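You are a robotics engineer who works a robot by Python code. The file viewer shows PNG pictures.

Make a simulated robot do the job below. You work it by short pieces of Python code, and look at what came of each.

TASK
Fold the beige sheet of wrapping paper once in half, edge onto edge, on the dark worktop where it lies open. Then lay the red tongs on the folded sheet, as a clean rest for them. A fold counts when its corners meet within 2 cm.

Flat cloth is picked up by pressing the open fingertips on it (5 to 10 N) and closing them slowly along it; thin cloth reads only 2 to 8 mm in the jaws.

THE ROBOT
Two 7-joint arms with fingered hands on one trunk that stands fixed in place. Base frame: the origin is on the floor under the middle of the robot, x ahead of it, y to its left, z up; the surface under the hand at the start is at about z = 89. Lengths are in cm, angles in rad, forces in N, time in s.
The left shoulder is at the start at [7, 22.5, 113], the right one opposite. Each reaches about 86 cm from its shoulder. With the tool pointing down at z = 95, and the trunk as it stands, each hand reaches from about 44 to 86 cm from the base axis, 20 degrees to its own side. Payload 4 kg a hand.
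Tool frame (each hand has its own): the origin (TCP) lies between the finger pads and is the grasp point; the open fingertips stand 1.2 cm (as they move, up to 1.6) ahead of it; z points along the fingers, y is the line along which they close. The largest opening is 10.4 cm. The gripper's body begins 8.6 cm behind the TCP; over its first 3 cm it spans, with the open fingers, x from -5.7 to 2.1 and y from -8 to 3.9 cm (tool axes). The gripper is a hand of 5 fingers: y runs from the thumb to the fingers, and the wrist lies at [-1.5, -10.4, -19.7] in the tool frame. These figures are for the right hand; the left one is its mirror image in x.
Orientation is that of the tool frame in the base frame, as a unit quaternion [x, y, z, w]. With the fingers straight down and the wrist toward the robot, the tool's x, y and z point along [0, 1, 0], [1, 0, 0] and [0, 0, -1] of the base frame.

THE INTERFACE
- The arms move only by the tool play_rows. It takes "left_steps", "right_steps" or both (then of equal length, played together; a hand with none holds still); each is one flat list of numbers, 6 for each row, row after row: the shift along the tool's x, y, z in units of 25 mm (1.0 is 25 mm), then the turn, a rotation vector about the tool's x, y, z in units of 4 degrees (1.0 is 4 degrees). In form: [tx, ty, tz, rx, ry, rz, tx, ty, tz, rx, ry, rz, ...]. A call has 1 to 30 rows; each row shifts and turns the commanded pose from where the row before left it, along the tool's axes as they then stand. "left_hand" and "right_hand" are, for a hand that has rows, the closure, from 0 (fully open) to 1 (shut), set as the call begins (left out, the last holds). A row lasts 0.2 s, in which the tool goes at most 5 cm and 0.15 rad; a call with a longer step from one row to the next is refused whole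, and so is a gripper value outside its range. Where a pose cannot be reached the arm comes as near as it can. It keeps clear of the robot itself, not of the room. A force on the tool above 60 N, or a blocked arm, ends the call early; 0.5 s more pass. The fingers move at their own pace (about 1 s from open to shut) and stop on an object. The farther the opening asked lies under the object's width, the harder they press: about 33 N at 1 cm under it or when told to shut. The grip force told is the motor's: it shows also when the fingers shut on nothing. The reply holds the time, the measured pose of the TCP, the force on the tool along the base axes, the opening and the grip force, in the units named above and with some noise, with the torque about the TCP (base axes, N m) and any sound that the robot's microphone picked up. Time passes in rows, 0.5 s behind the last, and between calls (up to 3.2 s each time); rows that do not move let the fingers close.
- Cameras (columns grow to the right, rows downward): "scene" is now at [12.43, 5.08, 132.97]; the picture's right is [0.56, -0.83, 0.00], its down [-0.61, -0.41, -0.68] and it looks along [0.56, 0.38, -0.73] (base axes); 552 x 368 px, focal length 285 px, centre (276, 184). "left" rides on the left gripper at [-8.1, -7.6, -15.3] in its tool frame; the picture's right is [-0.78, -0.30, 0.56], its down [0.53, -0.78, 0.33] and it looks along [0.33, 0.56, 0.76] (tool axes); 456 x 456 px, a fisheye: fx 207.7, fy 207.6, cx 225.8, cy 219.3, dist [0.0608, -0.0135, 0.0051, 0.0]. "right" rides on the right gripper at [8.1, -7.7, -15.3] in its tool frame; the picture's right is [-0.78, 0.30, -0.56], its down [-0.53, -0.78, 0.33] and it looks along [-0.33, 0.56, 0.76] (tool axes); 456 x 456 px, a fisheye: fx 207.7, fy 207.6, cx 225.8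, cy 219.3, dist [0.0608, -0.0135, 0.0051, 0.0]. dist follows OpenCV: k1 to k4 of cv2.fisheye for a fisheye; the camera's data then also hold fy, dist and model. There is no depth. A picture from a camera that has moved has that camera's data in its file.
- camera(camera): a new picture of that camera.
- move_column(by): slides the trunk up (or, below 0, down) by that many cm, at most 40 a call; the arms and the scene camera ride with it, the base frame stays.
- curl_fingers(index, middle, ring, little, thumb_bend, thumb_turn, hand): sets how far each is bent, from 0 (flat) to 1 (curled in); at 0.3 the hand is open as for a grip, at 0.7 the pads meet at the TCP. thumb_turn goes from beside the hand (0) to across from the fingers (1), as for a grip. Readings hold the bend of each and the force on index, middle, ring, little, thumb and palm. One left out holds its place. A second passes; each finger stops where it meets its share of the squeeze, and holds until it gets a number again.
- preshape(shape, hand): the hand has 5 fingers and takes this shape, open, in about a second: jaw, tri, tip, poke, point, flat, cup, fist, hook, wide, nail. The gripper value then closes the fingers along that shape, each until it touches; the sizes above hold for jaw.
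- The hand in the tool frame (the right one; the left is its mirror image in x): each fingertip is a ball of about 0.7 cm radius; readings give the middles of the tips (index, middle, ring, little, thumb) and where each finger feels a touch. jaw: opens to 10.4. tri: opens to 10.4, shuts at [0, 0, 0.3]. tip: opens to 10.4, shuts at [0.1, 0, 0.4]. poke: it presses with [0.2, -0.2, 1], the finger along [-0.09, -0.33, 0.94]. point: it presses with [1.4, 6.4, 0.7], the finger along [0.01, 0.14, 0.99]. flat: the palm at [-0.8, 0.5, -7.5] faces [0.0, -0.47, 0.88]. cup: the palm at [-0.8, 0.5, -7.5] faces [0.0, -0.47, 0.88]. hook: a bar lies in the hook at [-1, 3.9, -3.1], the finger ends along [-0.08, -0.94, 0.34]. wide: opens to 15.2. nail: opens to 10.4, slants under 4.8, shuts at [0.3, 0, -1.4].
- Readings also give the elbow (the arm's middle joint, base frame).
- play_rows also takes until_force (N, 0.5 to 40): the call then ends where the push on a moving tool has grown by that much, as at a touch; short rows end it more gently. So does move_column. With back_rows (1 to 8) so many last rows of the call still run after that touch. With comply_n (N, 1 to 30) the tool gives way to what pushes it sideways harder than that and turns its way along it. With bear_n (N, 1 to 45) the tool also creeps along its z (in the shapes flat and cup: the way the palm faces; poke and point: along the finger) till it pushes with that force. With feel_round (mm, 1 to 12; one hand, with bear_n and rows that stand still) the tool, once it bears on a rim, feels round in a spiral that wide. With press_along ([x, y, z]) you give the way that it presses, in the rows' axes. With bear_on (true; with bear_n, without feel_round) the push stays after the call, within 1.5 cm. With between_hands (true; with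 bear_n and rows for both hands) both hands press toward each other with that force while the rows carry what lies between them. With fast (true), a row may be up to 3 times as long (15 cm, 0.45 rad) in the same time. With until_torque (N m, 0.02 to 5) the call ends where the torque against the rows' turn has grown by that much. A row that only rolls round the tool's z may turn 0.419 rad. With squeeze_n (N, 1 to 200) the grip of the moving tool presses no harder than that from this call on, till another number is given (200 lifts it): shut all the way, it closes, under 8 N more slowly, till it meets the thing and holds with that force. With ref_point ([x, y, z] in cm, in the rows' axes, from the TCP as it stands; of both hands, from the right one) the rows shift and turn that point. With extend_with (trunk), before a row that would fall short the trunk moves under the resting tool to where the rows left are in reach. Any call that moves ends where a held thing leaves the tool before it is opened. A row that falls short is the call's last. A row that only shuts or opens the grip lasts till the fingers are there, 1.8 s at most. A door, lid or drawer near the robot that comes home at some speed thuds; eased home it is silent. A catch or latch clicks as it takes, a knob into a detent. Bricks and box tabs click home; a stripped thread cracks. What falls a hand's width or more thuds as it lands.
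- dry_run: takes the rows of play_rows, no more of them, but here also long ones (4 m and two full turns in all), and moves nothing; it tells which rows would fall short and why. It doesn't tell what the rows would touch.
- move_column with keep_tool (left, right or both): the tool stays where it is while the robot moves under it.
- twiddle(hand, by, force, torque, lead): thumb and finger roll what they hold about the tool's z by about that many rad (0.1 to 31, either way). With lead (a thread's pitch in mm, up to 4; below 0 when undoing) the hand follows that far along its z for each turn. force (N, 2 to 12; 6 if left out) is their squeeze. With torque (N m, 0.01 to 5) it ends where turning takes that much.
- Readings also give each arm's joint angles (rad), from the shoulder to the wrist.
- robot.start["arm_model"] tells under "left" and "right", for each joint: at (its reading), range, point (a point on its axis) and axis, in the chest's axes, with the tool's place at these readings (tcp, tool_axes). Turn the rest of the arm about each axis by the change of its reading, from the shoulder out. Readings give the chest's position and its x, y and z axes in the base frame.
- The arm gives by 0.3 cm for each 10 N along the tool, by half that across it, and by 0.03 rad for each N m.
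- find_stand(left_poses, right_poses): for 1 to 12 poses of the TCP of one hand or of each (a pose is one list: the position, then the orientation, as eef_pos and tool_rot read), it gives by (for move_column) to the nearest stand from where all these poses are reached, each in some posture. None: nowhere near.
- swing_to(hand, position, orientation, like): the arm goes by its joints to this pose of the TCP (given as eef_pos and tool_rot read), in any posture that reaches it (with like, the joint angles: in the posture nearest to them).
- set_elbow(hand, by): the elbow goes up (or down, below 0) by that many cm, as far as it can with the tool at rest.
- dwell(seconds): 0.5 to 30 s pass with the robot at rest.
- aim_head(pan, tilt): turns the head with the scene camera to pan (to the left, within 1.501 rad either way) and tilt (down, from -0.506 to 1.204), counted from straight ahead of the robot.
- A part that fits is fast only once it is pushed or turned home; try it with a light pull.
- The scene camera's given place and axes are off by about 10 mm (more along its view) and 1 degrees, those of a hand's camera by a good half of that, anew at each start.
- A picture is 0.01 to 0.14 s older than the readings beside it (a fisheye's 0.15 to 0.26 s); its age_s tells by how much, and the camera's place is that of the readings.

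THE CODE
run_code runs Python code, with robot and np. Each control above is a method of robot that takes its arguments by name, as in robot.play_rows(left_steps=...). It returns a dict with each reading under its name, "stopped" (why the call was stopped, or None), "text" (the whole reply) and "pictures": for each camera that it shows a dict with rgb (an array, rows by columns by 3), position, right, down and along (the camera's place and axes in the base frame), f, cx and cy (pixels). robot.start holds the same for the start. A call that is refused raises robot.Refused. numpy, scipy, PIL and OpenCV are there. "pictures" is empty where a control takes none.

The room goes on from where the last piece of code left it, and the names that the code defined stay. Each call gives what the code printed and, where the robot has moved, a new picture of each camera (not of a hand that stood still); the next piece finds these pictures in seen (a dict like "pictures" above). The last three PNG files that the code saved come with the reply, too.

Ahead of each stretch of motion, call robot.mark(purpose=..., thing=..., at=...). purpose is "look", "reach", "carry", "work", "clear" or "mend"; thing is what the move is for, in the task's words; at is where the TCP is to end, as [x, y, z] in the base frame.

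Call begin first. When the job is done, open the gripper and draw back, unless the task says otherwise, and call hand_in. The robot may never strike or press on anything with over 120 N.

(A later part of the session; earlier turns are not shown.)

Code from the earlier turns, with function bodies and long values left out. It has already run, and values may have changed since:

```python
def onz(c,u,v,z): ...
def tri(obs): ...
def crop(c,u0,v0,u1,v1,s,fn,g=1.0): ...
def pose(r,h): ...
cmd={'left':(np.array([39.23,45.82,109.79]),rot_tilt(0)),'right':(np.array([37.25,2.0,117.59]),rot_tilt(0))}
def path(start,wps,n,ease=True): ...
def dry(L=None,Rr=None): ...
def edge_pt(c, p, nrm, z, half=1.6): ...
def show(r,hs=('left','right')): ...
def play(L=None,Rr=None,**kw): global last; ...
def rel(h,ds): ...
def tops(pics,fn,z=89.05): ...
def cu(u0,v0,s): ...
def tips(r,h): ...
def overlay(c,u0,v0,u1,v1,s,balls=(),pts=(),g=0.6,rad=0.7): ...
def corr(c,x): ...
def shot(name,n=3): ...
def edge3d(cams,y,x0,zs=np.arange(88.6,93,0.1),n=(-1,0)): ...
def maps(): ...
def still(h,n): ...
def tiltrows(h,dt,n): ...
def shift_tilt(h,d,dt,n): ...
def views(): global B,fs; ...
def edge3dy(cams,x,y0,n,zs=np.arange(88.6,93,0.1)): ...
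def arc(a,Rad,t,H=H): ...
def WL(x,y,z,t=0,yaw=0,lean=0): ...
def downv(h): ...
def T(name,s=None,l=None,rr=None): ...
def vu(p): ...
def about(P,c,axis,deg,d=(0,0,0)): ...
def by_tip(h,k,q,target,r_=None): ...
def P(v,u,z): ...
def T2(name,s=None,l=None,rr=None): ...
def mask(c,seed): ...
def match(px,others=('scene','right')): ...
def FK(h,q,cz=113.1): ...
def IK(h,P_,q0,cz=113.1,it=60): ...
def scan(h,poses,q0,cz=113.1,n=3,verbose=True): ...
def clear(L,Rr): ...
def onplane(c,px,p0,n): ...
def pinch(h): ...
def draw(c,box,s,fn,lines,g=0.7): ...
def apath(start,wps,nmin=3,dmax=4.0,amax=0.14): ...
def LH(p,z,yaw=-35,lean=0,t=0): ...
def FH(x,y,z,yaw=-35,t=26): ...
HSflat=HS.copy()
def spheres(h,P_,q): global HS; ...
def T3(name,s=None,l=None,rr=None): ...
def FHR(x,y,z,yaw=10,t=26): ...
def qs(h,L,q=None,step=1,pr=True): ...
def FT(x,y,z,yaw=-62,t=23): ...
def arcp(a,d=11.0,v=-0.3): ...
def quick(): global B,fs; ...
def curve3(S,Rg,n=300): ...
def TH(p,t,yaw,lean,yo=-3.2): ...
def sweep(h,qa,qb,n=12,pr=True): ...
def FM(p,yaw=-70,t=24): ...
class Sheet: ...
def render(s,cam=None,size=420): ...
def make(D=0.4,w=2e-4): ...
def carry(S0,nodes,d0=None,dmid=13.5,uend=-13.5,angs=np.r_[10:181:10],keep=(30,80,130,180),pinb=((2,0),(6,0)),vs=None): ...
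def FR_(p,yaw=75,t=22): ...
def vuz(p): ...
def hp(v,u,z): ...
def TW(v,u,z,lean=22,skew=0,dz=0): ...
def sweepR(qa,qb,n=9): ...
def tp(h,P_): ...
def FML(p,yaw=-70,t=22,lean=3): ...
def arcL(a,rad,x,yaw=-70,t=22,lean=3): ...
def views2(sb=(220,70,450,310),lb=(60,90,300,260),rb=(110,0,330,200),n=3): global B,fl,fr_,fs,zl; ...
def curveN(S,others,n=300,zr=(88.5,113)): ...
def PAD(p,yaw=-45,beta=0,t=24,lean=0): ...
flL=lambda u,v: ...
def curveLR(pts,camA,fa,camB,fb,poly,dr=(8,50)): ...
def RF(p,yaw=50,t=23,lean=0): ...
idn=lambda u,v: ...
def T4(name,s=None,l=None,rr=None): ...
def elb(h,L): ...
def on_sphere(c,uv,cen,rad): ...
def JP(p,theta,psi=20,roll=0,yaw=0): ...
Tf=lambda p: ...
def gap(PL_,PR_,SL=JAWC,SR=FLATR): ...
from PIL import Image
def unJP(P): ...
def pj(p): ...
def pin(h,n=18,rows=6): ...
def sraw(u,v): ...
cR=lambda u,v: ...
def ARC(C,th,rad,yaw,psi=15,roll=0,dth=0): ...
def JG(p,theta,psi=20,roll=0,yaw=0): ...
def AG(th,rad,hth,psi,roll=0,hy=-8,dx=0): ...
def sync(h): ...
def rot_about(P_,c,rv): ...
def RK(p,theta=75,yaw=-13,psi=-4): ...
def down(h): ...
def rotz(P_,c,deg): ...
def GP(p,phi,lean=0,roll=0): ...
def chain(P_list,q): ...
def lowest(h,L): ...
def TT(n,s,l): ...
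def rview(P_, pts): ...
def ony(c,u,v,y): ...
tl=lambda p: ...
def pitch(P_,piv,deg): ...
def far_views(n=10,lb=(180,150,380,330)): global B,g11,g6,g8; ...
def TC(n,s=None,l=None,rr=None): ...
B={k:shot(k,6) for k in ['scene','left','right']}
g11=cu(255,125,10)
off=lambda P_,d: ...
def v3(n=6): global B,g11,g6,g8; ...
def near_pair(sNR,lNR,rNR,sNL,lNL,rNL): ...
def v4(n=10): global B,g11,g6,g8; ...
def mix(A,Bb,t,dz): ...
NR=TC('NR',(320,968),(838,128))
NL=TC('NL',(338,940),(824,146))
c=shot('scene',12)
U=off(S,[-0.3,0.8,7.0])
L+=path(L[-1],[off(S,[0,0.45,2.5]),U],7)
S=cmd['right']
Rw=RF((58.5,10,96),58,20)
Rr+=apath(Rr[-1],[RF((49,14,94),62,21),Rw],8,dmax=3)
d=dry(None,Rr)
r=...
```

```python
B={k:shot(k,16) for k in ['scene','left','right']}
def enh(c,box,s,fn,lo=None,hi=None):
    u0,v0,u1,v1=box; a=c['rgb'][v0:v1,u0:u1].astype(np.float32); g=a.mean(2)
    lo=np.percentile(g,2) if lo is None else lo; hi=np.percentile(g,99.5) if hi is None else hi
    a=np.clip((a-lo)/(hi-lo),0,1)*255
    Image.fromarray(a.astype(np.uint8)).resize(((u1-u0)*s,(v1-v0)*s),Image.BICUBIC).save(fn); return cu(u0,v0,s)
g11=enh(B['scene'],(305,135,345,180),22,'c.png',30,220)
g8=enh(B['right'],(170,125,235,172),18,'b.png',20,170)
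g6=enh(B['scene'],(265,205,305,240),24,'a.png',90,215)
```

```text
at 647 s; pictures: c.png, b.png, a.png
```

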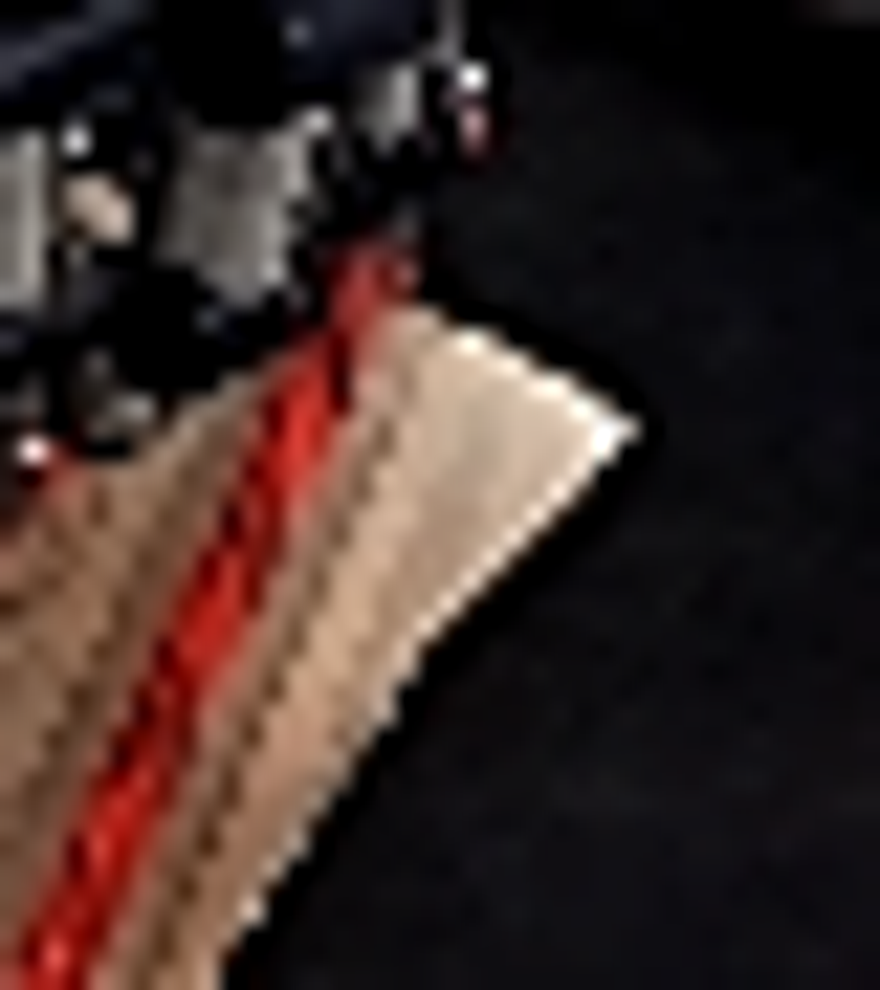

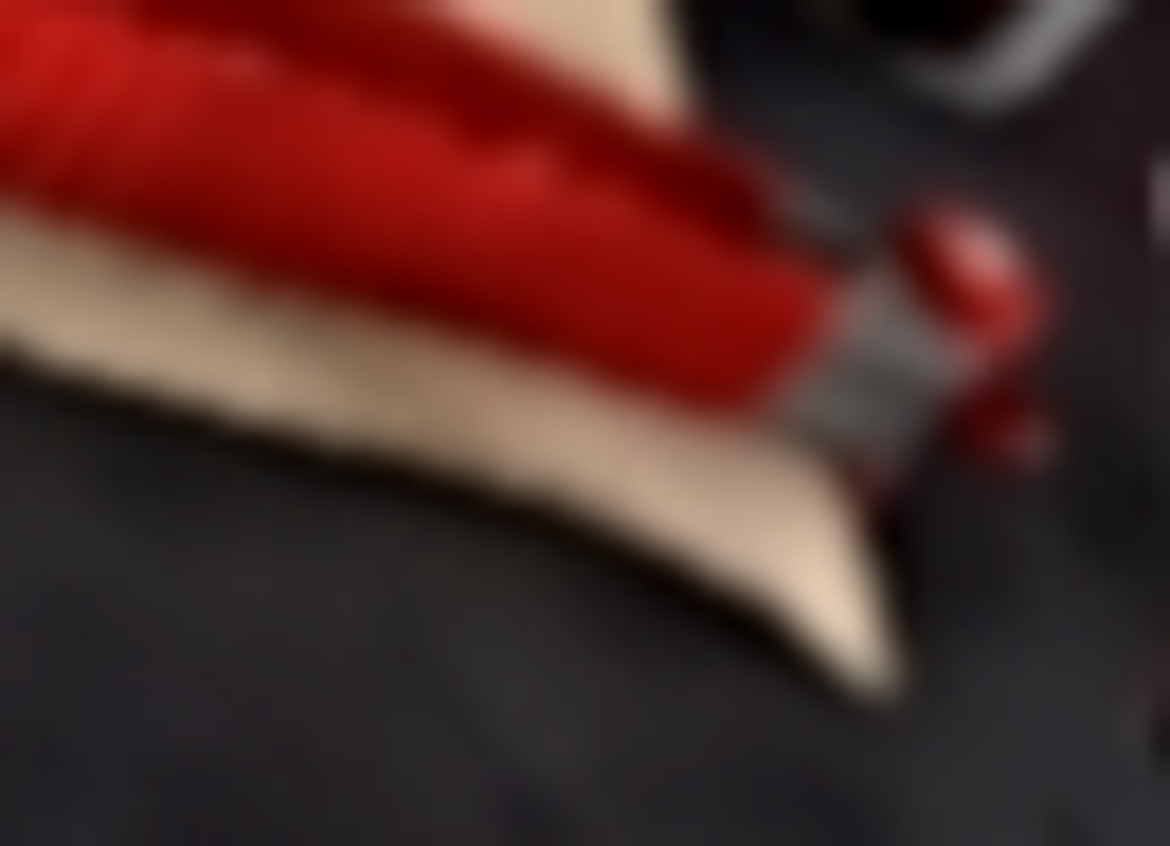

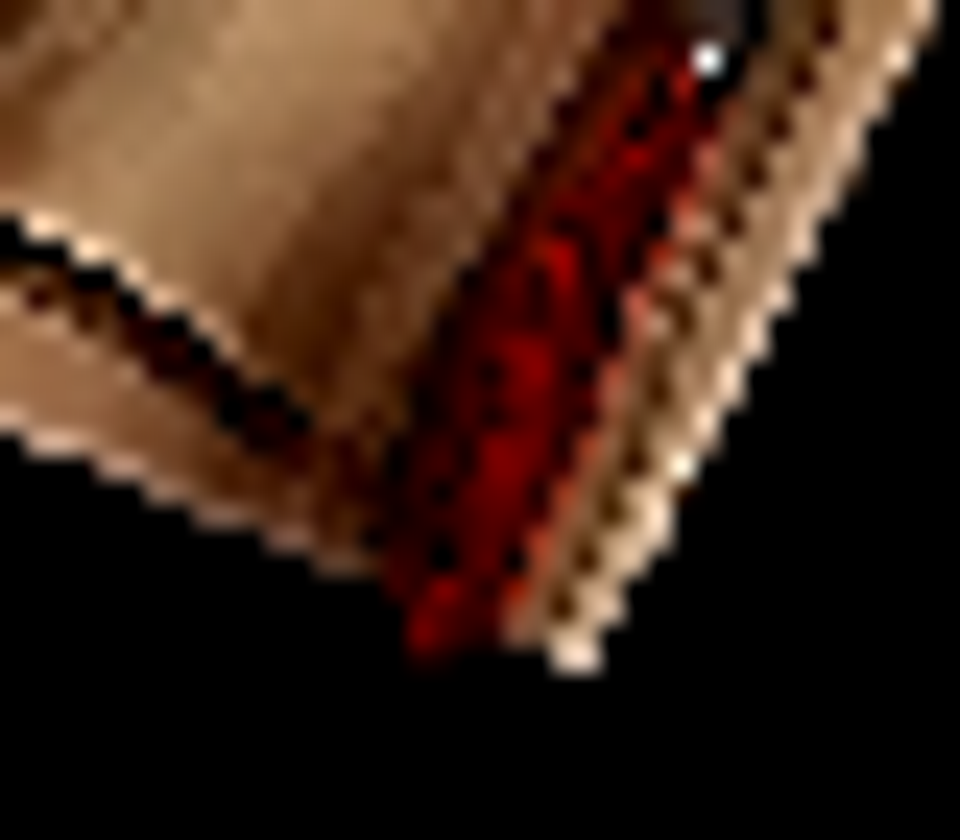

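```python
FL,e=tri([(B['scene'],*g11(640,428)),(B['right'],*g8(893,708))]); print('FL',FL,np.abs(e).max())
q7=cu(55,55,7)
NR,e=tri([(B['scene'],*g6(590,678)),(B['right'],*q7(50,452))]); print('NR',NR,np.abs(e).max(),np.linalg.norm(FL-NR))
for uv in [(310,420),(200,335),(660,545)]: print(uv,np.round(onz(B['scene'],*g6(*uv),89.4),1))
fs=cu(250,120,9)
E_=curveN([(358,1018),(410,900),(470,790),(520,700),(560,610),(600,515),(650,435),(700,375),(735,338),(757,310)],[(B['right'],q7,[(50,452),(200,485),(350,518),(480,543),(560,550),(640,570),(740,605),(850,645),(950,672),(1020,695),(1090,725),(1152,762)])],zr=(88.5,93))
g8=enh(B['right'],(55,100,135,150),15,'b.png',60,175)
g6=enh(B['left'],(255,170,325,230),15,'a.png',50,150)
```

```text
FL [61.14 21.64 88.69] 0.8
NR [36.81 18.93 88.78] 0.3 24.474361982556218
(310, 420) [37.2 21.7 89.4]
(200, 335) [37.4 22.9 89.4]
(660, 545) [37.7 18.9 89.4]
(358, 1018) [36.8 18.9 88.8] [0.5]
(410, 900) [39.9 19.5 88.7] [0.1]
(470, 790) [43.1 19.9 88.8] [0.2]
(520, 700) [45.6 20.1 89.2] [0.1]
(560, 610) [48.5 20.7 89.1] [0.2]
(600, 515) [52.1 21.5 88.7] [0.1]
(650, 435) [55.  21.7 88.9] [0.1]
(700, 375) [57.3 21.5 89.2] [0.2]
(735, 338) [59.1 21.4 89.2] [0.2]
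(757, 310) [60.6 21.5 89. ] [0.1]
at 647 s; pictures: b.png, a.png
```

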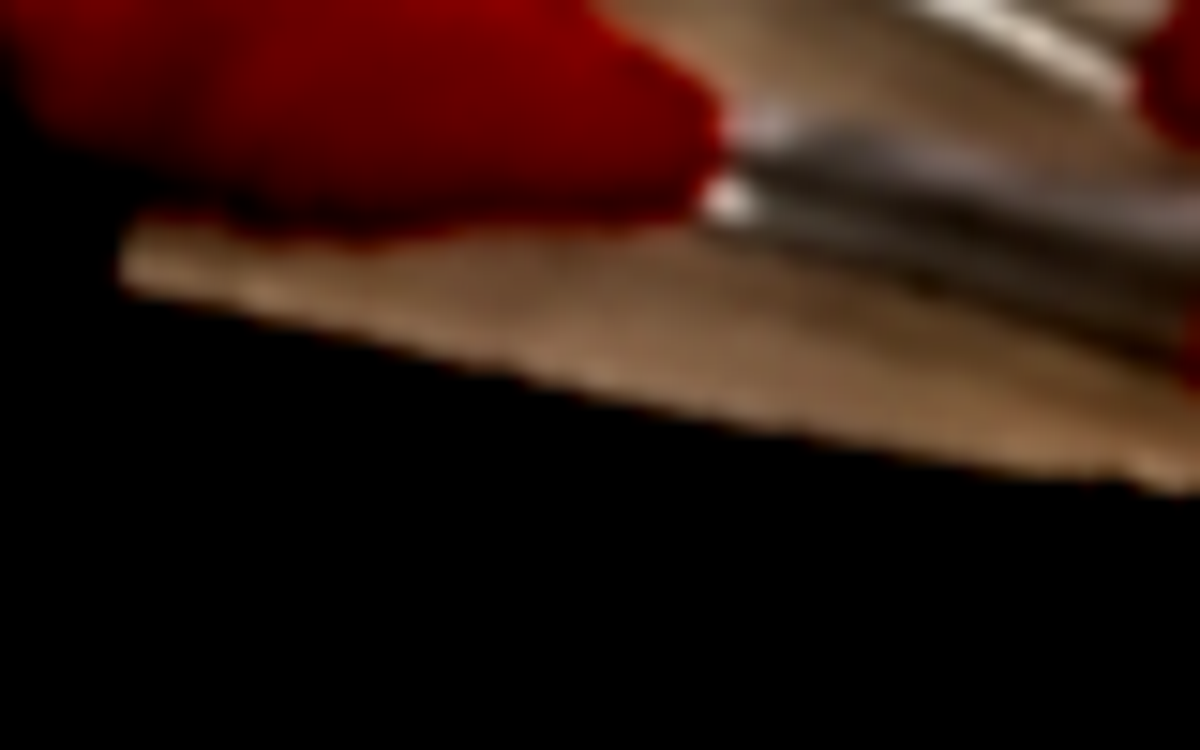

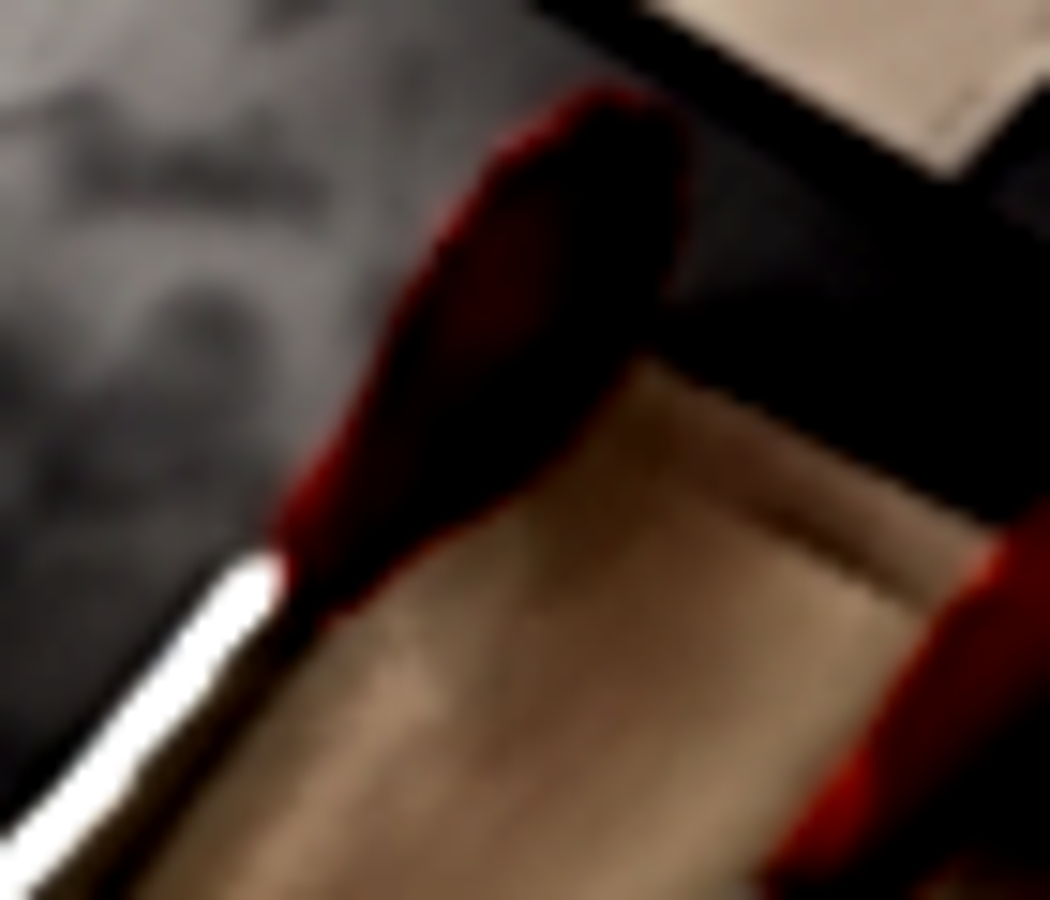

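```python
Pr=pose(r,'right'); cr=B['right']; cz=r['chest position'][2]
CAM=np.array([8.1,-7.7,-15.3]); tgt=np.array([59.6,21.4,89.2])
HSx=np.vstack([HSflat[[0,1,2,6,7,8,9,10,11,12,13,14,15,16,17,19]],[[-1.1,10.7,-2,1],[-3.3,9.8,-2.4,1],[-5.5,7.5,-3.7,1],[-1.1,6.5,-4.7,1.1],[-3.2,6,-5,1.1],[8.6,-8.6,-16.5,3.0]]])
def boxd(c,lo,hi): return np.linalg.norm(np.maximum(0,np.maximum(np.array(lo)-c,c-np.array(hi))),axis=1)
BOX=[((33,-80,0),(120,90,89)),((63,-20,0),(90,16,96.5)),((66,-17,0),(90,13,101.5)),((65,16,0),(80,33,93)),((35,18,0),(65,36,94)),((58,-60,0),(90,-20,95)),((65,37,0),(75,60,113)),((76,-40,0),(100,60,114)),((44,20,96),(57,38,120))]
def clr(P_,q):
    c=P_[0]+P_[1].apply(HSx[:,:3]); pts=FK('right',q,cz)[2]
    c=np.vstack([c,[pts[5]+(pts[3]-pts[5])*t for t in np.linspace(0.15,1,6)]]); ra=np.r_[HSx[:,3],[5.3]*6]
    return min((boxd(c,*b)-ra).min() for b in BOX)
rng=np.random.default_rng(0); res=[]
for i in range(6000):
    yaw=rng.uniform(20,80); t=rng.uniform(5,50); lean=rng.uniform(-70,10)
    q=RF((0,0,0),yaw,t,lean)[1]; C=np.array([rng.uniform(42,58),rng.uniform(-2,14),rng.uniform(93.5,97)])
    P_=(C-q.apply(CAM),q); uv=rview(P_,[tgt,tgt+[2.5,0,0]])
    ok=all(np.hypot(u-226,v-219)<205 and (u<228 and v<170 or u<235+(v-170)*0.7-12 and v>=170) for u,v in uv)
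    if not ok: continue
    c=P_[0]+P_[1].apply(HSx[:,:3])
    if min((boxd(c,*b)-HSx[:,3]).min() for b in BOX)<1.5: continue
    d=tgt-C; az=np.degrees(np.arctan2(d[1],d[0])); res.append((np.linalg.norm(d)/np.sin(np.radians(az)),yaw,t,lean,C,P_,uv,az,np.degrees(np.arctan2(-d[2],np.hypot(d[0],d[1])))))
res.sort(key=lambda x:x[0]); print(len(res)); n=0; good=[]
for s in res[:120]:
    q=r['right_joint angles']; mc=99; ee=0
    for X in apath(cmd['right'],[s[5]],5):
        q,e,m,pts=IK('right',X,q,cz,it=10); mc=min(mc,clr(X,q)); ee=max(ee,e)
    if ee<0.3 and mc>1.0:
        good.append(s); print(round(s[0],1),np.round(s[1:4]),np.round(s[4],1),s[6],'az',round(s[7]),'el',round(s[8]),'clr',round(mc,1),np.round(q,2),np.round(pts[3])); n+=1
        if n>7: break
```

```text
284
19.0 [ 74.  41. -59.] [56.6  4.5 96.7] [[106, 114], [108, 144]] az 80 el 24 clr 1.3 [ 1.5   0.15 -1.7   1.12 -2.78 -0.14 -2.98] [ 40. -25. 111.]
20.2 [ 70.  41. -54.] [55.   4.2 97. ] [[105, 126], [111, 153]] az 75 el 24 clr 1.3 [ 1.49  0.2  -1.67  1.21 -2.78 -0.03 -2.93] [ 40. -27. 110.]
20.8 [ 71.  38. -56.] [54.9  3.1 96.3] [[125, 113], [128, 139]] az 76 el 20 clr 1.2 [ 1.48  0.23 -1.67  1.25 -2.81  0.02 -2.94] [ 39. -28. 110.]
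22.1 [ 79.  25. -57.] [52.4  3.6 96.4] [[152, 130], [155, 153]] az 68 el 20 clr 1.2 [ 1.57  0.22 -1.79  1.35 -2.81  0.18 -2.88] [ 40. -28. 112.]
22.4 [ 66.  46. -56.] [54.1  2.1 97. ] [[104, 127], [107, 151]] az 74 el 21 clr 1.4 [ 1.42  0.29 -1.57  1.32 -2.84 -0.01 -2.98] [ 39. -30. 108.]
23.5 [ 64.  49. -51.] [51.8  1.7 94.4] [[125, 155], [130, 177]] az 68 el 14 clr 1.4 [ 1.29  0.33 -1.48  1.4  -2.86 -0.   -3.  ] [ 38. -31. 104.]
23.9 [ 72.  43. -59.] [54.2 -0.  96.1] [[127, 130], [128, 153]] az 76 el 17 clr 1.4 [ 1.45  0.33 -1.64  1.34 -2.83 -0.09 -3.  ] [ 39. -31. 109.]
24.8 [ 79.  41. -50.] [54.8 -1.1 97. ] [[126, 152], [130, 173]] az 78 el 19 clr 1.4 [ 1.58  0.28 -1.84  1.23 -2.67 -0.3  -2.88] [ 39. -30. 113.]
at 647 s; pictures: none, as the robot has not moved
```

```python
rng=np.random.default_rng(1); res=[]
BOX2=BOX[1:]
for i in range(30000):
    yaw=rng.uniform(55,90); t=rng.uniform(15,50); lean=rng.uniform(-62,-25)
    q=RF((0,0,0),yaw,t,lean)[1]; C=np.array([rng.uniform(46,55),rng.uniform(0,12),rng.uniform(94.6,96.8)])
    P_=(C-q.apply(CAM),q); c=P_[0]+P_[1].apply(HSx[:,:3])
    if min((boxd(c,*b)-HSx[:,3]).min() for b in BOX2)<2.5 or (boxd(c,*BOX[0])-HSx[:,3]).min()<2.0: continue
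    uv=rview(P_,[tgt,tgt+[2.5,0,0]])
    if not all(np.hypot(u-226,v-219)<200 and (u<225) for u,v in uv): continue
    d=tgt-C; az=np.degrees(np.arctan2(d[1],d[0])); el=np.degrees(np.arctan2(-d[2],np.hypot(d[0],d[1])))
    res.append((np.linalg.norm(d)/np.sin(np.radians(az))+0.4*el,yaw,t,lean,C,P_,uv,az,el))
res.sort(key=lambda x:x[0]); print(len(res)); n=0; good=[]
for s in res[:250]:
    q=r['right_joint angles']; mc=99; ee=0
    for X in apath(cmd['right'],[s[5]],4,amax=0.25):
        q,e,m,pts=IK('right',X,q,cz,it=10); mc=min(mc,clr(X,q)); ee=max(ee,e)
    if ee<0.1 and mc>1.6 and m.min()>0.08:
        good.append(s); print(round(s[0],1),np.round(s[1:4]),np.round(s[4],1),s[6],'az',round(s[7]),'el',round(s[8]),'clr',round(mc,1),np.round(q,2),np.round(pts[3]),np.round(tp('right',s[5])[[1,4]])); n+=1
        if n>5: break
```

```text
624
at 647 s; pictures: none, as the robot has not moved
```

```python
def clr2(P_,q):
    c=P_[0]+P_[1].apply(HSx[:,:3]); pts=FK('right',q,cz)[2]
    c=np.vstack([c,[pts[5]+(pts[3]-pts[5])*t for t in np.linspace(0.15,1,6)]]); ra=np.r_[HSx[:,3],[5.3]*6]
    D_=np.array([boxd(c,*b)-ra for b in BOX]); return round(D_.min(),1),tuple(int(x) for x in np.unravel_index(D_.argmin(),D_.shape))
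print(clr2(cmd['right'],r['right_joint angles']))
for s in res[:200:14]:
    q=r['right_joint angles']; mc=(99,0); ee=0
    for X in apath(cmd['right'],[s[5]],4,amax=0.25):
        q,e,m,pts=IK('right',X,q,cz,it=10); mc=min(mc,clr2(X,q)); ee=max(ee,e)
    print(round(s[0],1),np.round(s[1:4]),np.round(s[4],1),'el',round(s[8]),'path',mc,'end',clr2(X,q),round(ee,2),round(m.min(),2),np.round(q,2),np.round(tp('right',s[5])[1]))
```

```text
(np.float64(1.6), (1, 18))
25.7 [ 57.  46. -54.] [53.5  9.9 95. ] el 24 path (np.float64(0.6), (8, 1)) end (np.float64(2.6), (2, 10)) 3.98 0.0 [ 1.26  0.09 -1.38  1.21 -2.86  0.21 -3.  ] [ 67.  27. 105.]
27.0 [ 59.  50. -57.] [54.   4.8 95.2] el 19 path (np.float64(1.4), (1, 18)) end (np.float64(2.6), (1, 7)) 3.21 0.0 [ 1.29  0.23 -1.42  1.3  -2.86  0.08 -3.  ] [ 66.  23. 106.]
27.6 [ 60.  45. -52.] [53.4  9.1 95.9] el 26 path (np.float64(0.9), (8, 1)) end (np.float64(2.9), (2, 10)) 1.26 0.0 [ 1.31  0.11 -1.45  1.22 -2.86  0.17 -2.98] [ 67.  27. 105.]
27.9 [ 60.  37. -59.] [52.9 10.2 95.9] el 27 path (np.float64(0.8), (8, 1)) end (np.float64(3.3), (1, 8)) 4.74 0.0 [ 1.36  0.09 -1.5   1.26 -2.86  0.38 -2.92] [ 68.  28. 104.]
28.1 [ 60.  48. -60.] [54.   6.1 96.2] el 23 path (np.float64(1.3), (8, 1)) end (np.float64(3.5), (1, 7)) 3.76 0.0 [ 1.33  0.19 -1.45  1.3  -2.86  0.12 -3.  ] [ 65.  25. 107.]
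28.4 [ 63.  45. -55.] [53.8  5.9 96.2] el 23 path (np.float64(1.3), (1, 18)) end (np.float64(3.1), (1, 7)) 0.44 0.0 [ 1.36  0.19 -1.51  1.27 -2.86  0.08 -2.99] [ 66.  25. 106.]
28.6 [ 66.  48. -51.] [54.3  5.5 96.5] el 23 path (np.float64(1.2), (8, 1)) end (np.float64(3.0), (2, 9)) 0.01 0.04 [ 1.4   0.19 -1.57  1.2  -2.79 -0.08 -2.96] [ 65.  25. 107.]
28.8 [ 60.  49. -47.] [53.   6.9 96.3] el 24 path (np.float64(1.3), (1, 18)) end (np.float64(3.1), (2, 10)) 0.01 0.01 [ 1.3   0.18 -1.44  1.26 -2.85  0.08 -2.95] [ 66.  25. 107.]
28.9 [ 60.  44. -56.] [52.7  7.7 96.3] el 25 path (np.float64(1.2), (8, 1)) end (np.float64(3.0), (8, 7)) 2.41 0.0 [ 1.32  0.16 -1.45  1.31 -2.86  0.24 -2.99] [ 66.  26. 106.]
29.3 [ 65.  50. -56.] [54.4  3.2 96.3] el 21 path (np.float64(1.5), (1, 18)) end (np.float64(2.9), (8, 1)) 0.29 0.0 [ 1.38  0.25 -1.54  1.28 -2.86 -0.07 -3.  ] [ 64.  23. 107.]
29.4 [ 73.  45. -59.] [54.9  2.3 96.3] el 20 path (np.float64(1.5), (1, 18)) end (np.float64(2.6), (8, 1)) 0.17 0.0 [ 1.46  0.25 -1.65  1.25 -2.82 -0.15 -3.  ] [ 63.  23. 106.]
29.5 [ 58.  48. -57.] [54.   3.5 96.5] el 21 path (np.float64(1.4), (1, 18)) end (np.float64(3.0), (2, 7)) 2.43 0.0 [ 1.32  0.27 -1.43  1.35 -2.86  0.13 -3.  ] [ 66.  22. 107.]
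29.7 [ 66.  36. -49.] [52.7 10.3 96.7] el 30 path (np.float64(0.2), (8, 1)) end (np.float64(2.6), (2, 10)) 0.01 0.06 [ 1.45  0.07 -1.63  1.18 -2.8   0.2  -2.84] [ 67.  28. 104.]
29.9 [ 64.  44. -50.] [52.7  5.5 96.6] el 23 path (np.float64(1.3), (1, 18)) end (np.float64(3.0), (8, 1)) 0.01 0.03 [ 1.38  0.22 -1.53  1.31 -2.83  0.1  -2.93] [ 66.  24. 106.]
30.2 [ 63.  46. -57.] [54.1  1.8 96.4] el 20 path (np.float64(1.4), (1, 18)) end (np.float64(3.2), (1, 1)) 0.69 0.0 [ 1.38  0.3  -1.52  1.35 -2.86  0.04 -3.  ] [ 65.  21. 106.]
at 647 s; pictures: none, as the robot has not moved
```

```python
BOX=BOX[:8]
Lw=GP((40,40,108),-70)
for yaw,t,lean,C in [(68,42,-46,(52,4.5,95.6)),(70,40,-45,(51.5,5,95.2)),(72,40,-48,(52,4,94.6)),(68,45,-42,(50.5,4,95))]:
    q_=RF((0,0,0),yaw,t,lean)[1]; V=(np.array(C)-q_.apply(CAM),q_)
    qm=RF((0,0,0),(58+yaw)/2,(20+t)/2,lean/2)[1]; M=(np.array([44.5,-0.5,100.3])-qm.apply(CAM),qm)
    Rr=apath(cmd['right'],[M,V],10,amax=0.12); L=path(cmd['left'],[off(cmd['left'],[-2,3,5]),Lw],len(Rr))
    q=r['right_joint angles']; cs_=[]
    for X in Rr:
        q,e,m,pts=IK('right',X,q,cz,it=10); cs_.append(clr2(X,q))
    d=dry(L,Rr); print(C,len(Rr),d[:120].replace('\n',' '),rview(V,[tgt,tgt+[2.5,0,0]]),np.round(q,2)); print([(float(a),b) for a,b in cs_[::2]+[cs_[-1]]]); clear(L,Rr)
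```

```text
(52, 4.5, 95.6) 10 every row is in reach left fingertips at the last pose, as now bent (base frame): [[40.7, 36.3, 107.6], [42.3, 36.8, 107 [[124, 165], [132, 188]] [ 1.4   0.24 -1.61  1.31 -2.77  0.03 -2.89]
[(1.2, (1, 18)), (1.9, (2, 18)), (1.2, (2, 17)), (2.7, (2, 20)), (2.9, (2, 10)), (2.5, (2, 10))]
gap between the arms: [14.4, 15.6, 17.1, 18.5, 20.1, 21.6, 23.0, 24.1, 25.1, 25.4] 
lowest non-tip part: 92.6
(51.5, 5, 95.2) 10 every row is in reach left fingertips at the last pose, as now bent (base frame): [[40.7, 36.3, 107.6], [42.3, 36.8, 107 [[135, 174], [143, 196]] [ 1.42  0.22 -1.64  1.3  -2.75  0.03 -2.88]
[(1.2, (1, 18)), (1.9, (2, 18)), (1.1, (2, 18)), (2.4, (2, 20)), (2.8, (2, 10)), (2.4, (2, 10))]
gap between the arms: [14.4, 15.6, 17.1, 18.5, 20.0, 21.5, 22.8, 23.9, 24.6, 24.9] 
lowest non-tip part: 92.3
(52, 4, 94.6) 11 every row is in reach left fingertips at the last pose, as now bent (base frame): [[40.7, 36.2, 107.6], [42.3, 36.8, 107 [[142, 167], [148, 190]] [ 1.42  0.24 -1.66  1.3  -2.76 -0.01 -2.91]
[(1.3, (1, 18)), (2.3, (1, 17)), (1.3, (2, 18)), (2.2, (2, 18)), (3.1, (4, 1)), (2.3, (4, 1)), (2.3, (4, 1))]
gap between the arms: [14.3, 15.2, 16.5, 17.7, 18.9, 20.4, 21.8, 23.0, 24.1, 24.6, 24.9] 
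lowest non-tip part: 91.7
(50.5, 4, 95) 10 every row is in reach left fingertips at the last pose, as now bent (base frame): [[40.7, 36.3, 107.6], [42.3, 36.8, 107 [[132, 189], [141, 209]] [ 1.35  0.27 -1.57  1.35 -2.75 -0.   -2.89]
[(1.2, (1, 18)), (1.8, (2, 18)), (1.3, (2, 17)), (2.9, (2, 18)), (3.5, (2, 10)), (2.8, (0, 21))]
gap between the arms: [14.5, 15.7, 17.1, 18.5, 20.0, 21.4, 22.6, 23.6, 24.0, 24.2] 
lowest non-tip part: 92.0
at 647 s; pictures: scene
```

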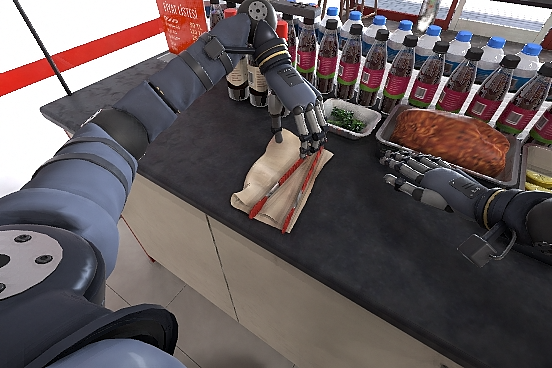

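```python
yaw,t,lean,C=(72,40,-48,(52,4,94.8))
q_=RF((0,0,0),yaw,t,lean)[1]; V=(np.array(C)-q_.apply(CAM),q_)
qm=RF((0,0,0),65,29,-24)[1]; M=(np.array([42.5,0,101.8])-qm.apply(CAM),qm)
Rr=apath(cmd['right'],[M,V],12,amax=0.12); L=path(cmd['left'],[off(cmd['left'],[-2,3,5]),Lw],len(Rr))
q=r['right_joint angles']; cs_=[]
for X in Rr:
    q,e,m,pts=IK('right',X,q,cz,it=10); cs_.append(float(clr2(X,q)[0]))
d=dry(L,Rr); print(cs_,d[:30])
robot.mark(purpose='look',thing='corners of the folded sheet',at=[float(x) for x in V[0]])
if 'short' not in d and min(cs_)>1.4:
    r=play(L,Rr); show(r)
    B={k:shot(k,16) for k in ['scene','left','right']}
    g8=enh(B['right'],(90,90,200,210),9,'b.png',10,180); crop(B['scene'],215,110,365,250,7,'c.png',0.9); g11=cu(215,110,7); crop(B['left'],130,60,400,330,4,'a.png',0.8); g6=cu(130,60,4)
```

```text
[1.7, 2.4, 3.5, 3.4, 3.5, 3.6, 3.5, 3.8, 3.8, 3.2, 2.8, 2.5] every row is in reach
left fin
t 650.0 stopped None
left pos [ 39.85  39.86 108.01] cmd [ 40.  40. 108.] roterr deg [ 0.04 -0.23  0.04] F [0.0, 0.5, -0.4] M [-0.05, 0.0, 0.0] w 5.98 gf 0.1
   ff [0.1, 0.0, 0.0, 0.0, 0.1, 0.0] tips [[-0.59, 3.7, 0.5], [1.17, 3.69, 0.4], [2.73, 3.76, 0.01], [4.24, 3.99, -1.14], [-0.04, -3.8, 0.29]] elbow [10.66, 55.3, 113.2]
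right pos [66.67 15.63 96.33] cmd [66.8  15.73 96.29] roterr deg [-0.14 -0.01 -0.22] F [-0.6, 0.7, -1.2] M [0.02, 0.0, -0.02] w 9.6 gf 0.1
   ff [0.0, 0.0, 0.0, 0.0, 0.0, 0.0] tips [[1.12, 9.55, -2.51], [-1.14, 10.61, -2.04], [-3.3, 9.74, -2.41], [-5.55, 7.52, -3.69], [4.01, 5.66, -4.62]] elbow [39.44, -28.49, 107.92]
at 650 s; pictures: scene, right, left, b.png, c.png, a.png
```

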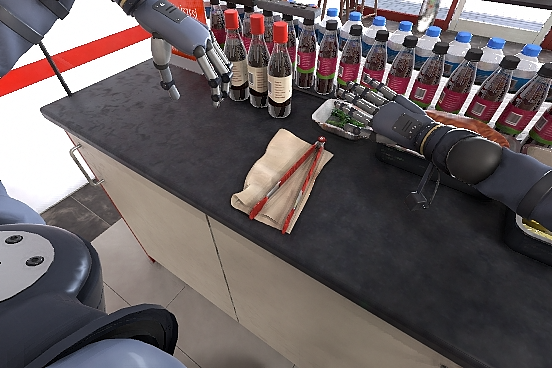

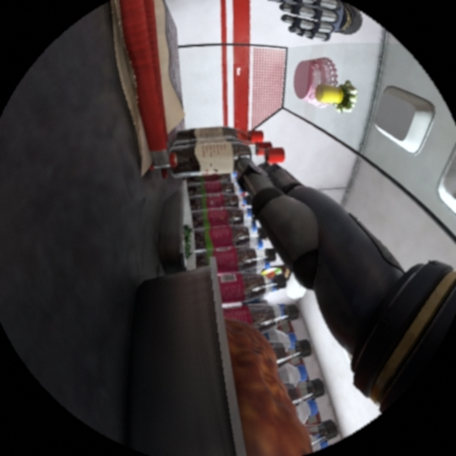

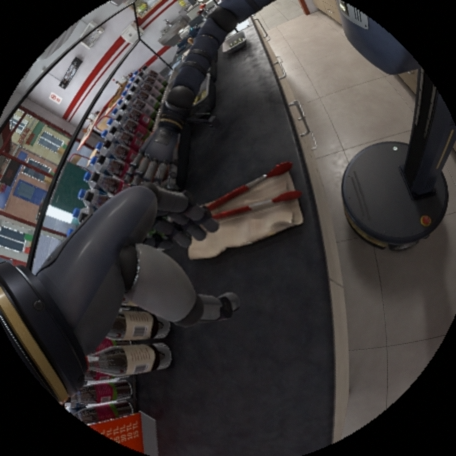

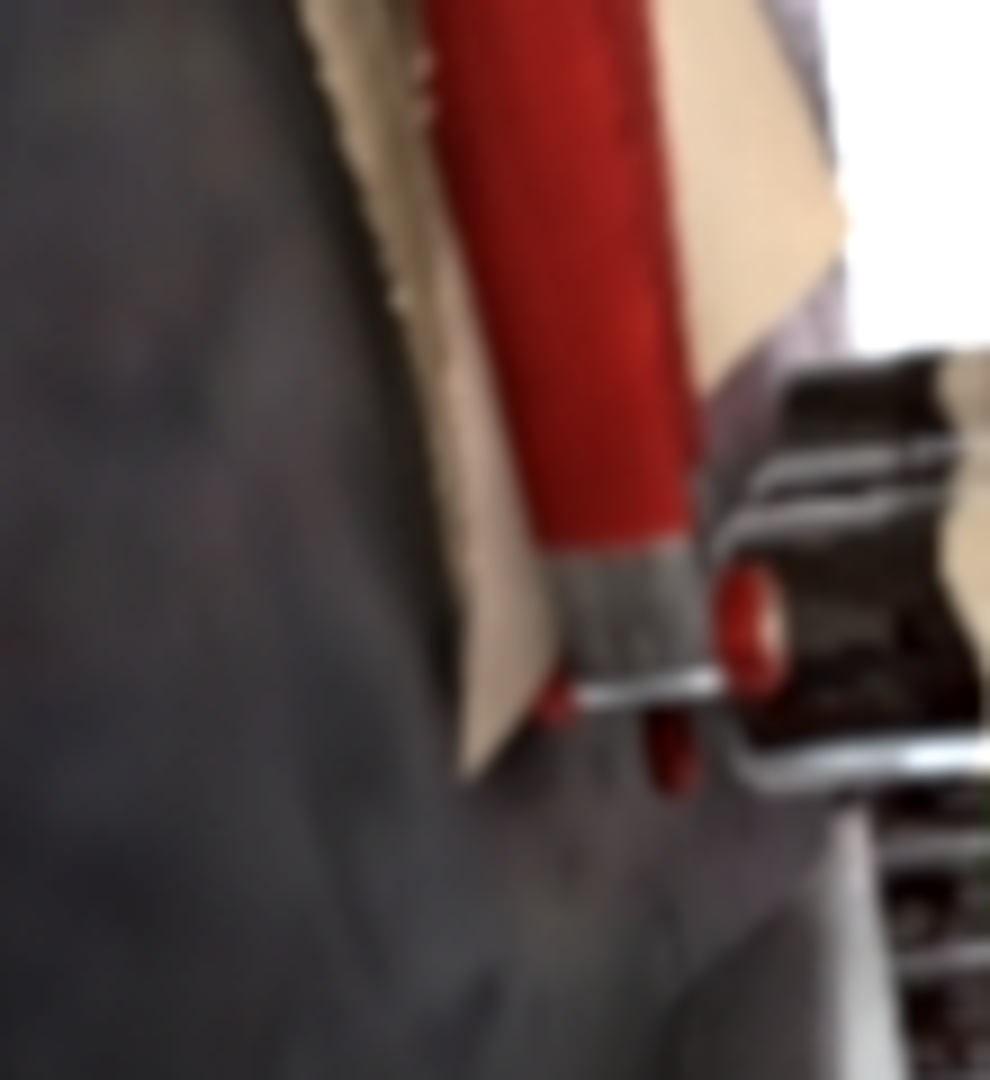

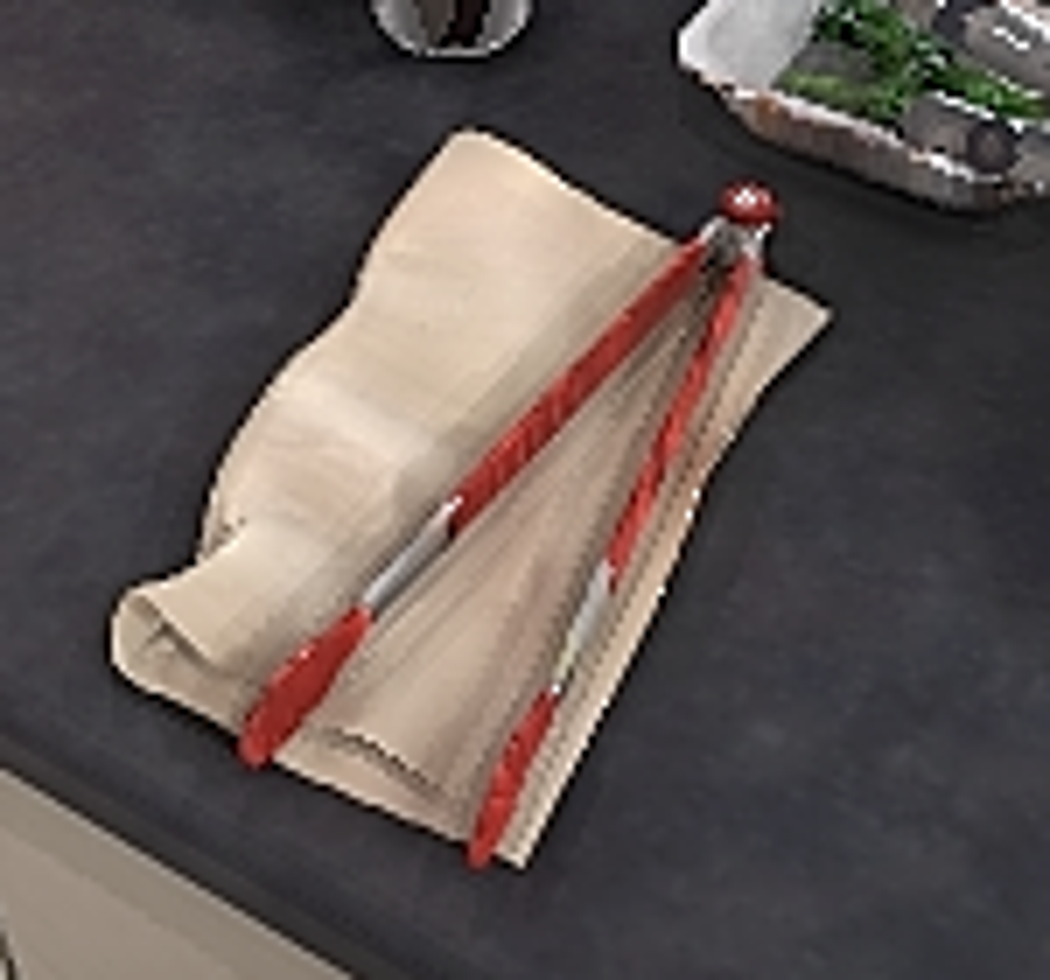

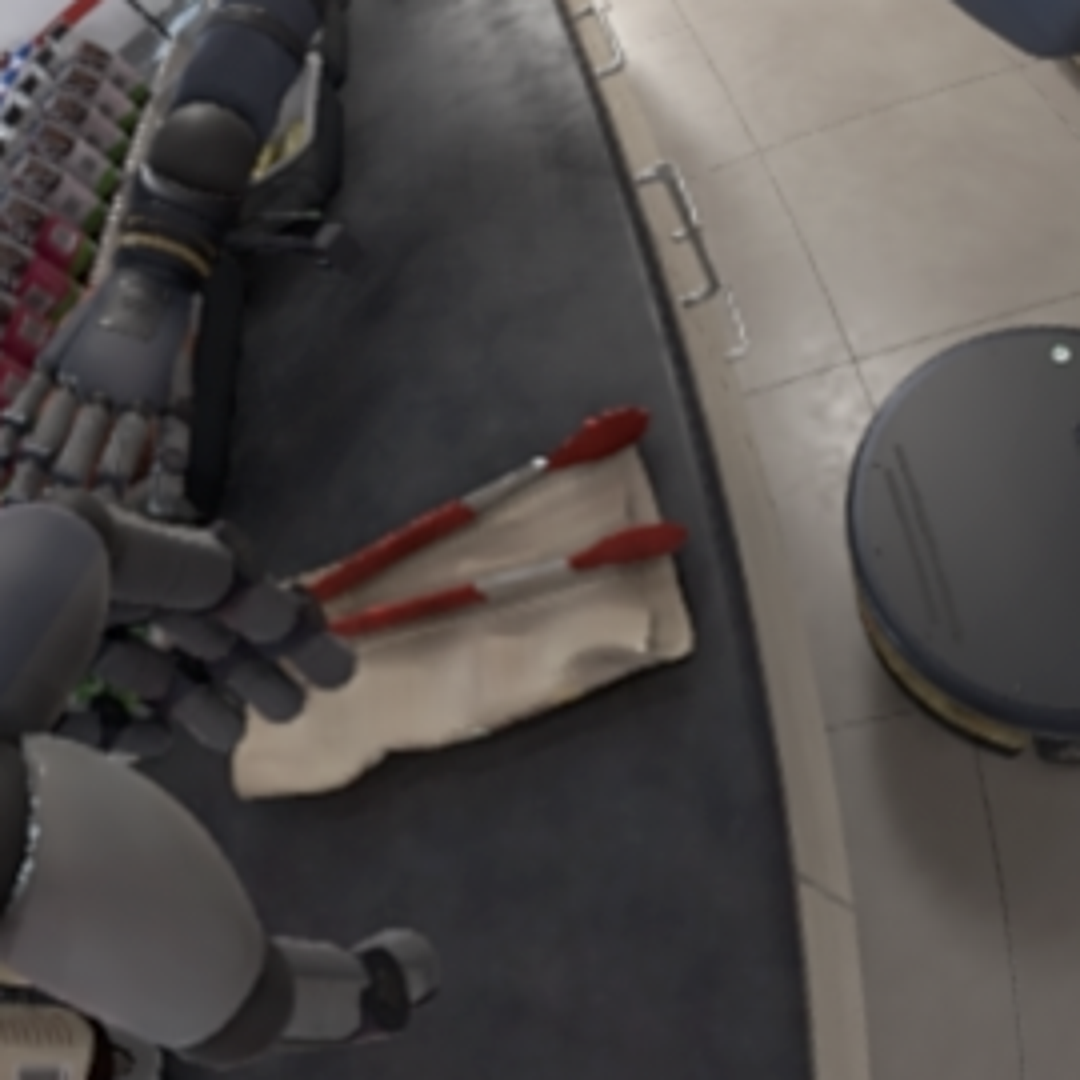

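```python
import inspect
print(B['right'].keys(), B['right']['position'])
from PIL import Image
Image.fromarray(B['right']['rgb']).resize((912,912),Image.LANCZOS).save('full.png')
```

```text
dict_keys(['position', 'right', 'down', 'along', 'f', 'cx', 'cy', 'fy', 'dist', 'model', 'age_s', 'rgb', 'rgbf']) [51.83  4.31 94.8 ]
at 650 s; pictures: full.png
```

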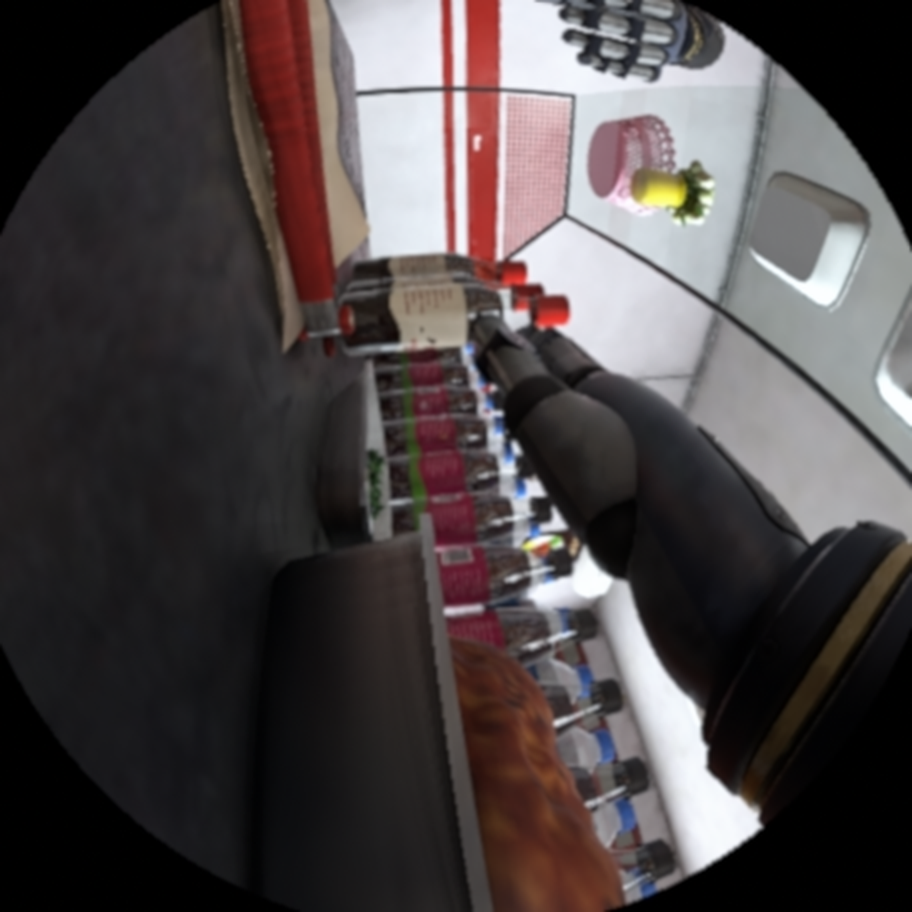

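```python
c=shot('right',12)
Bc=c
a=c.get('rgbf',c['rgb']).astype(np.float32)
print(a.shape,a.max())
import cv2
def enh2(a,box,s,fn,lo,hi,sharp=0):
    u0,v0,u1,v1=box; b=a[v0:v1,u0:u1].copy()
    b=cv2.resize(b,((u1-u0)*s,(v1-v0)*s),interpolation=cv2.INTER_CUBIC)
    if sharp:
        g=cv2.GaussianBlur(b,(0,0),s*1.0); b=b+sharp*(b-g)
    b=np.clip((b-lo)/(hi-lo),0,1)*255
    Image.fromarray(b.astype(np.uint8)).save(fn); return cu(u0,v0,s)
g9=enh2(a,(120,120,175,185),16,'z1.png',20,150,1.0)
g10=enh2(a,(100,20,180,185),6,'z2.png',20,160,0.8)
```

```text
(456, 456, 3) 255.0
at 650 s; pictures: z1.png, z2.png
```

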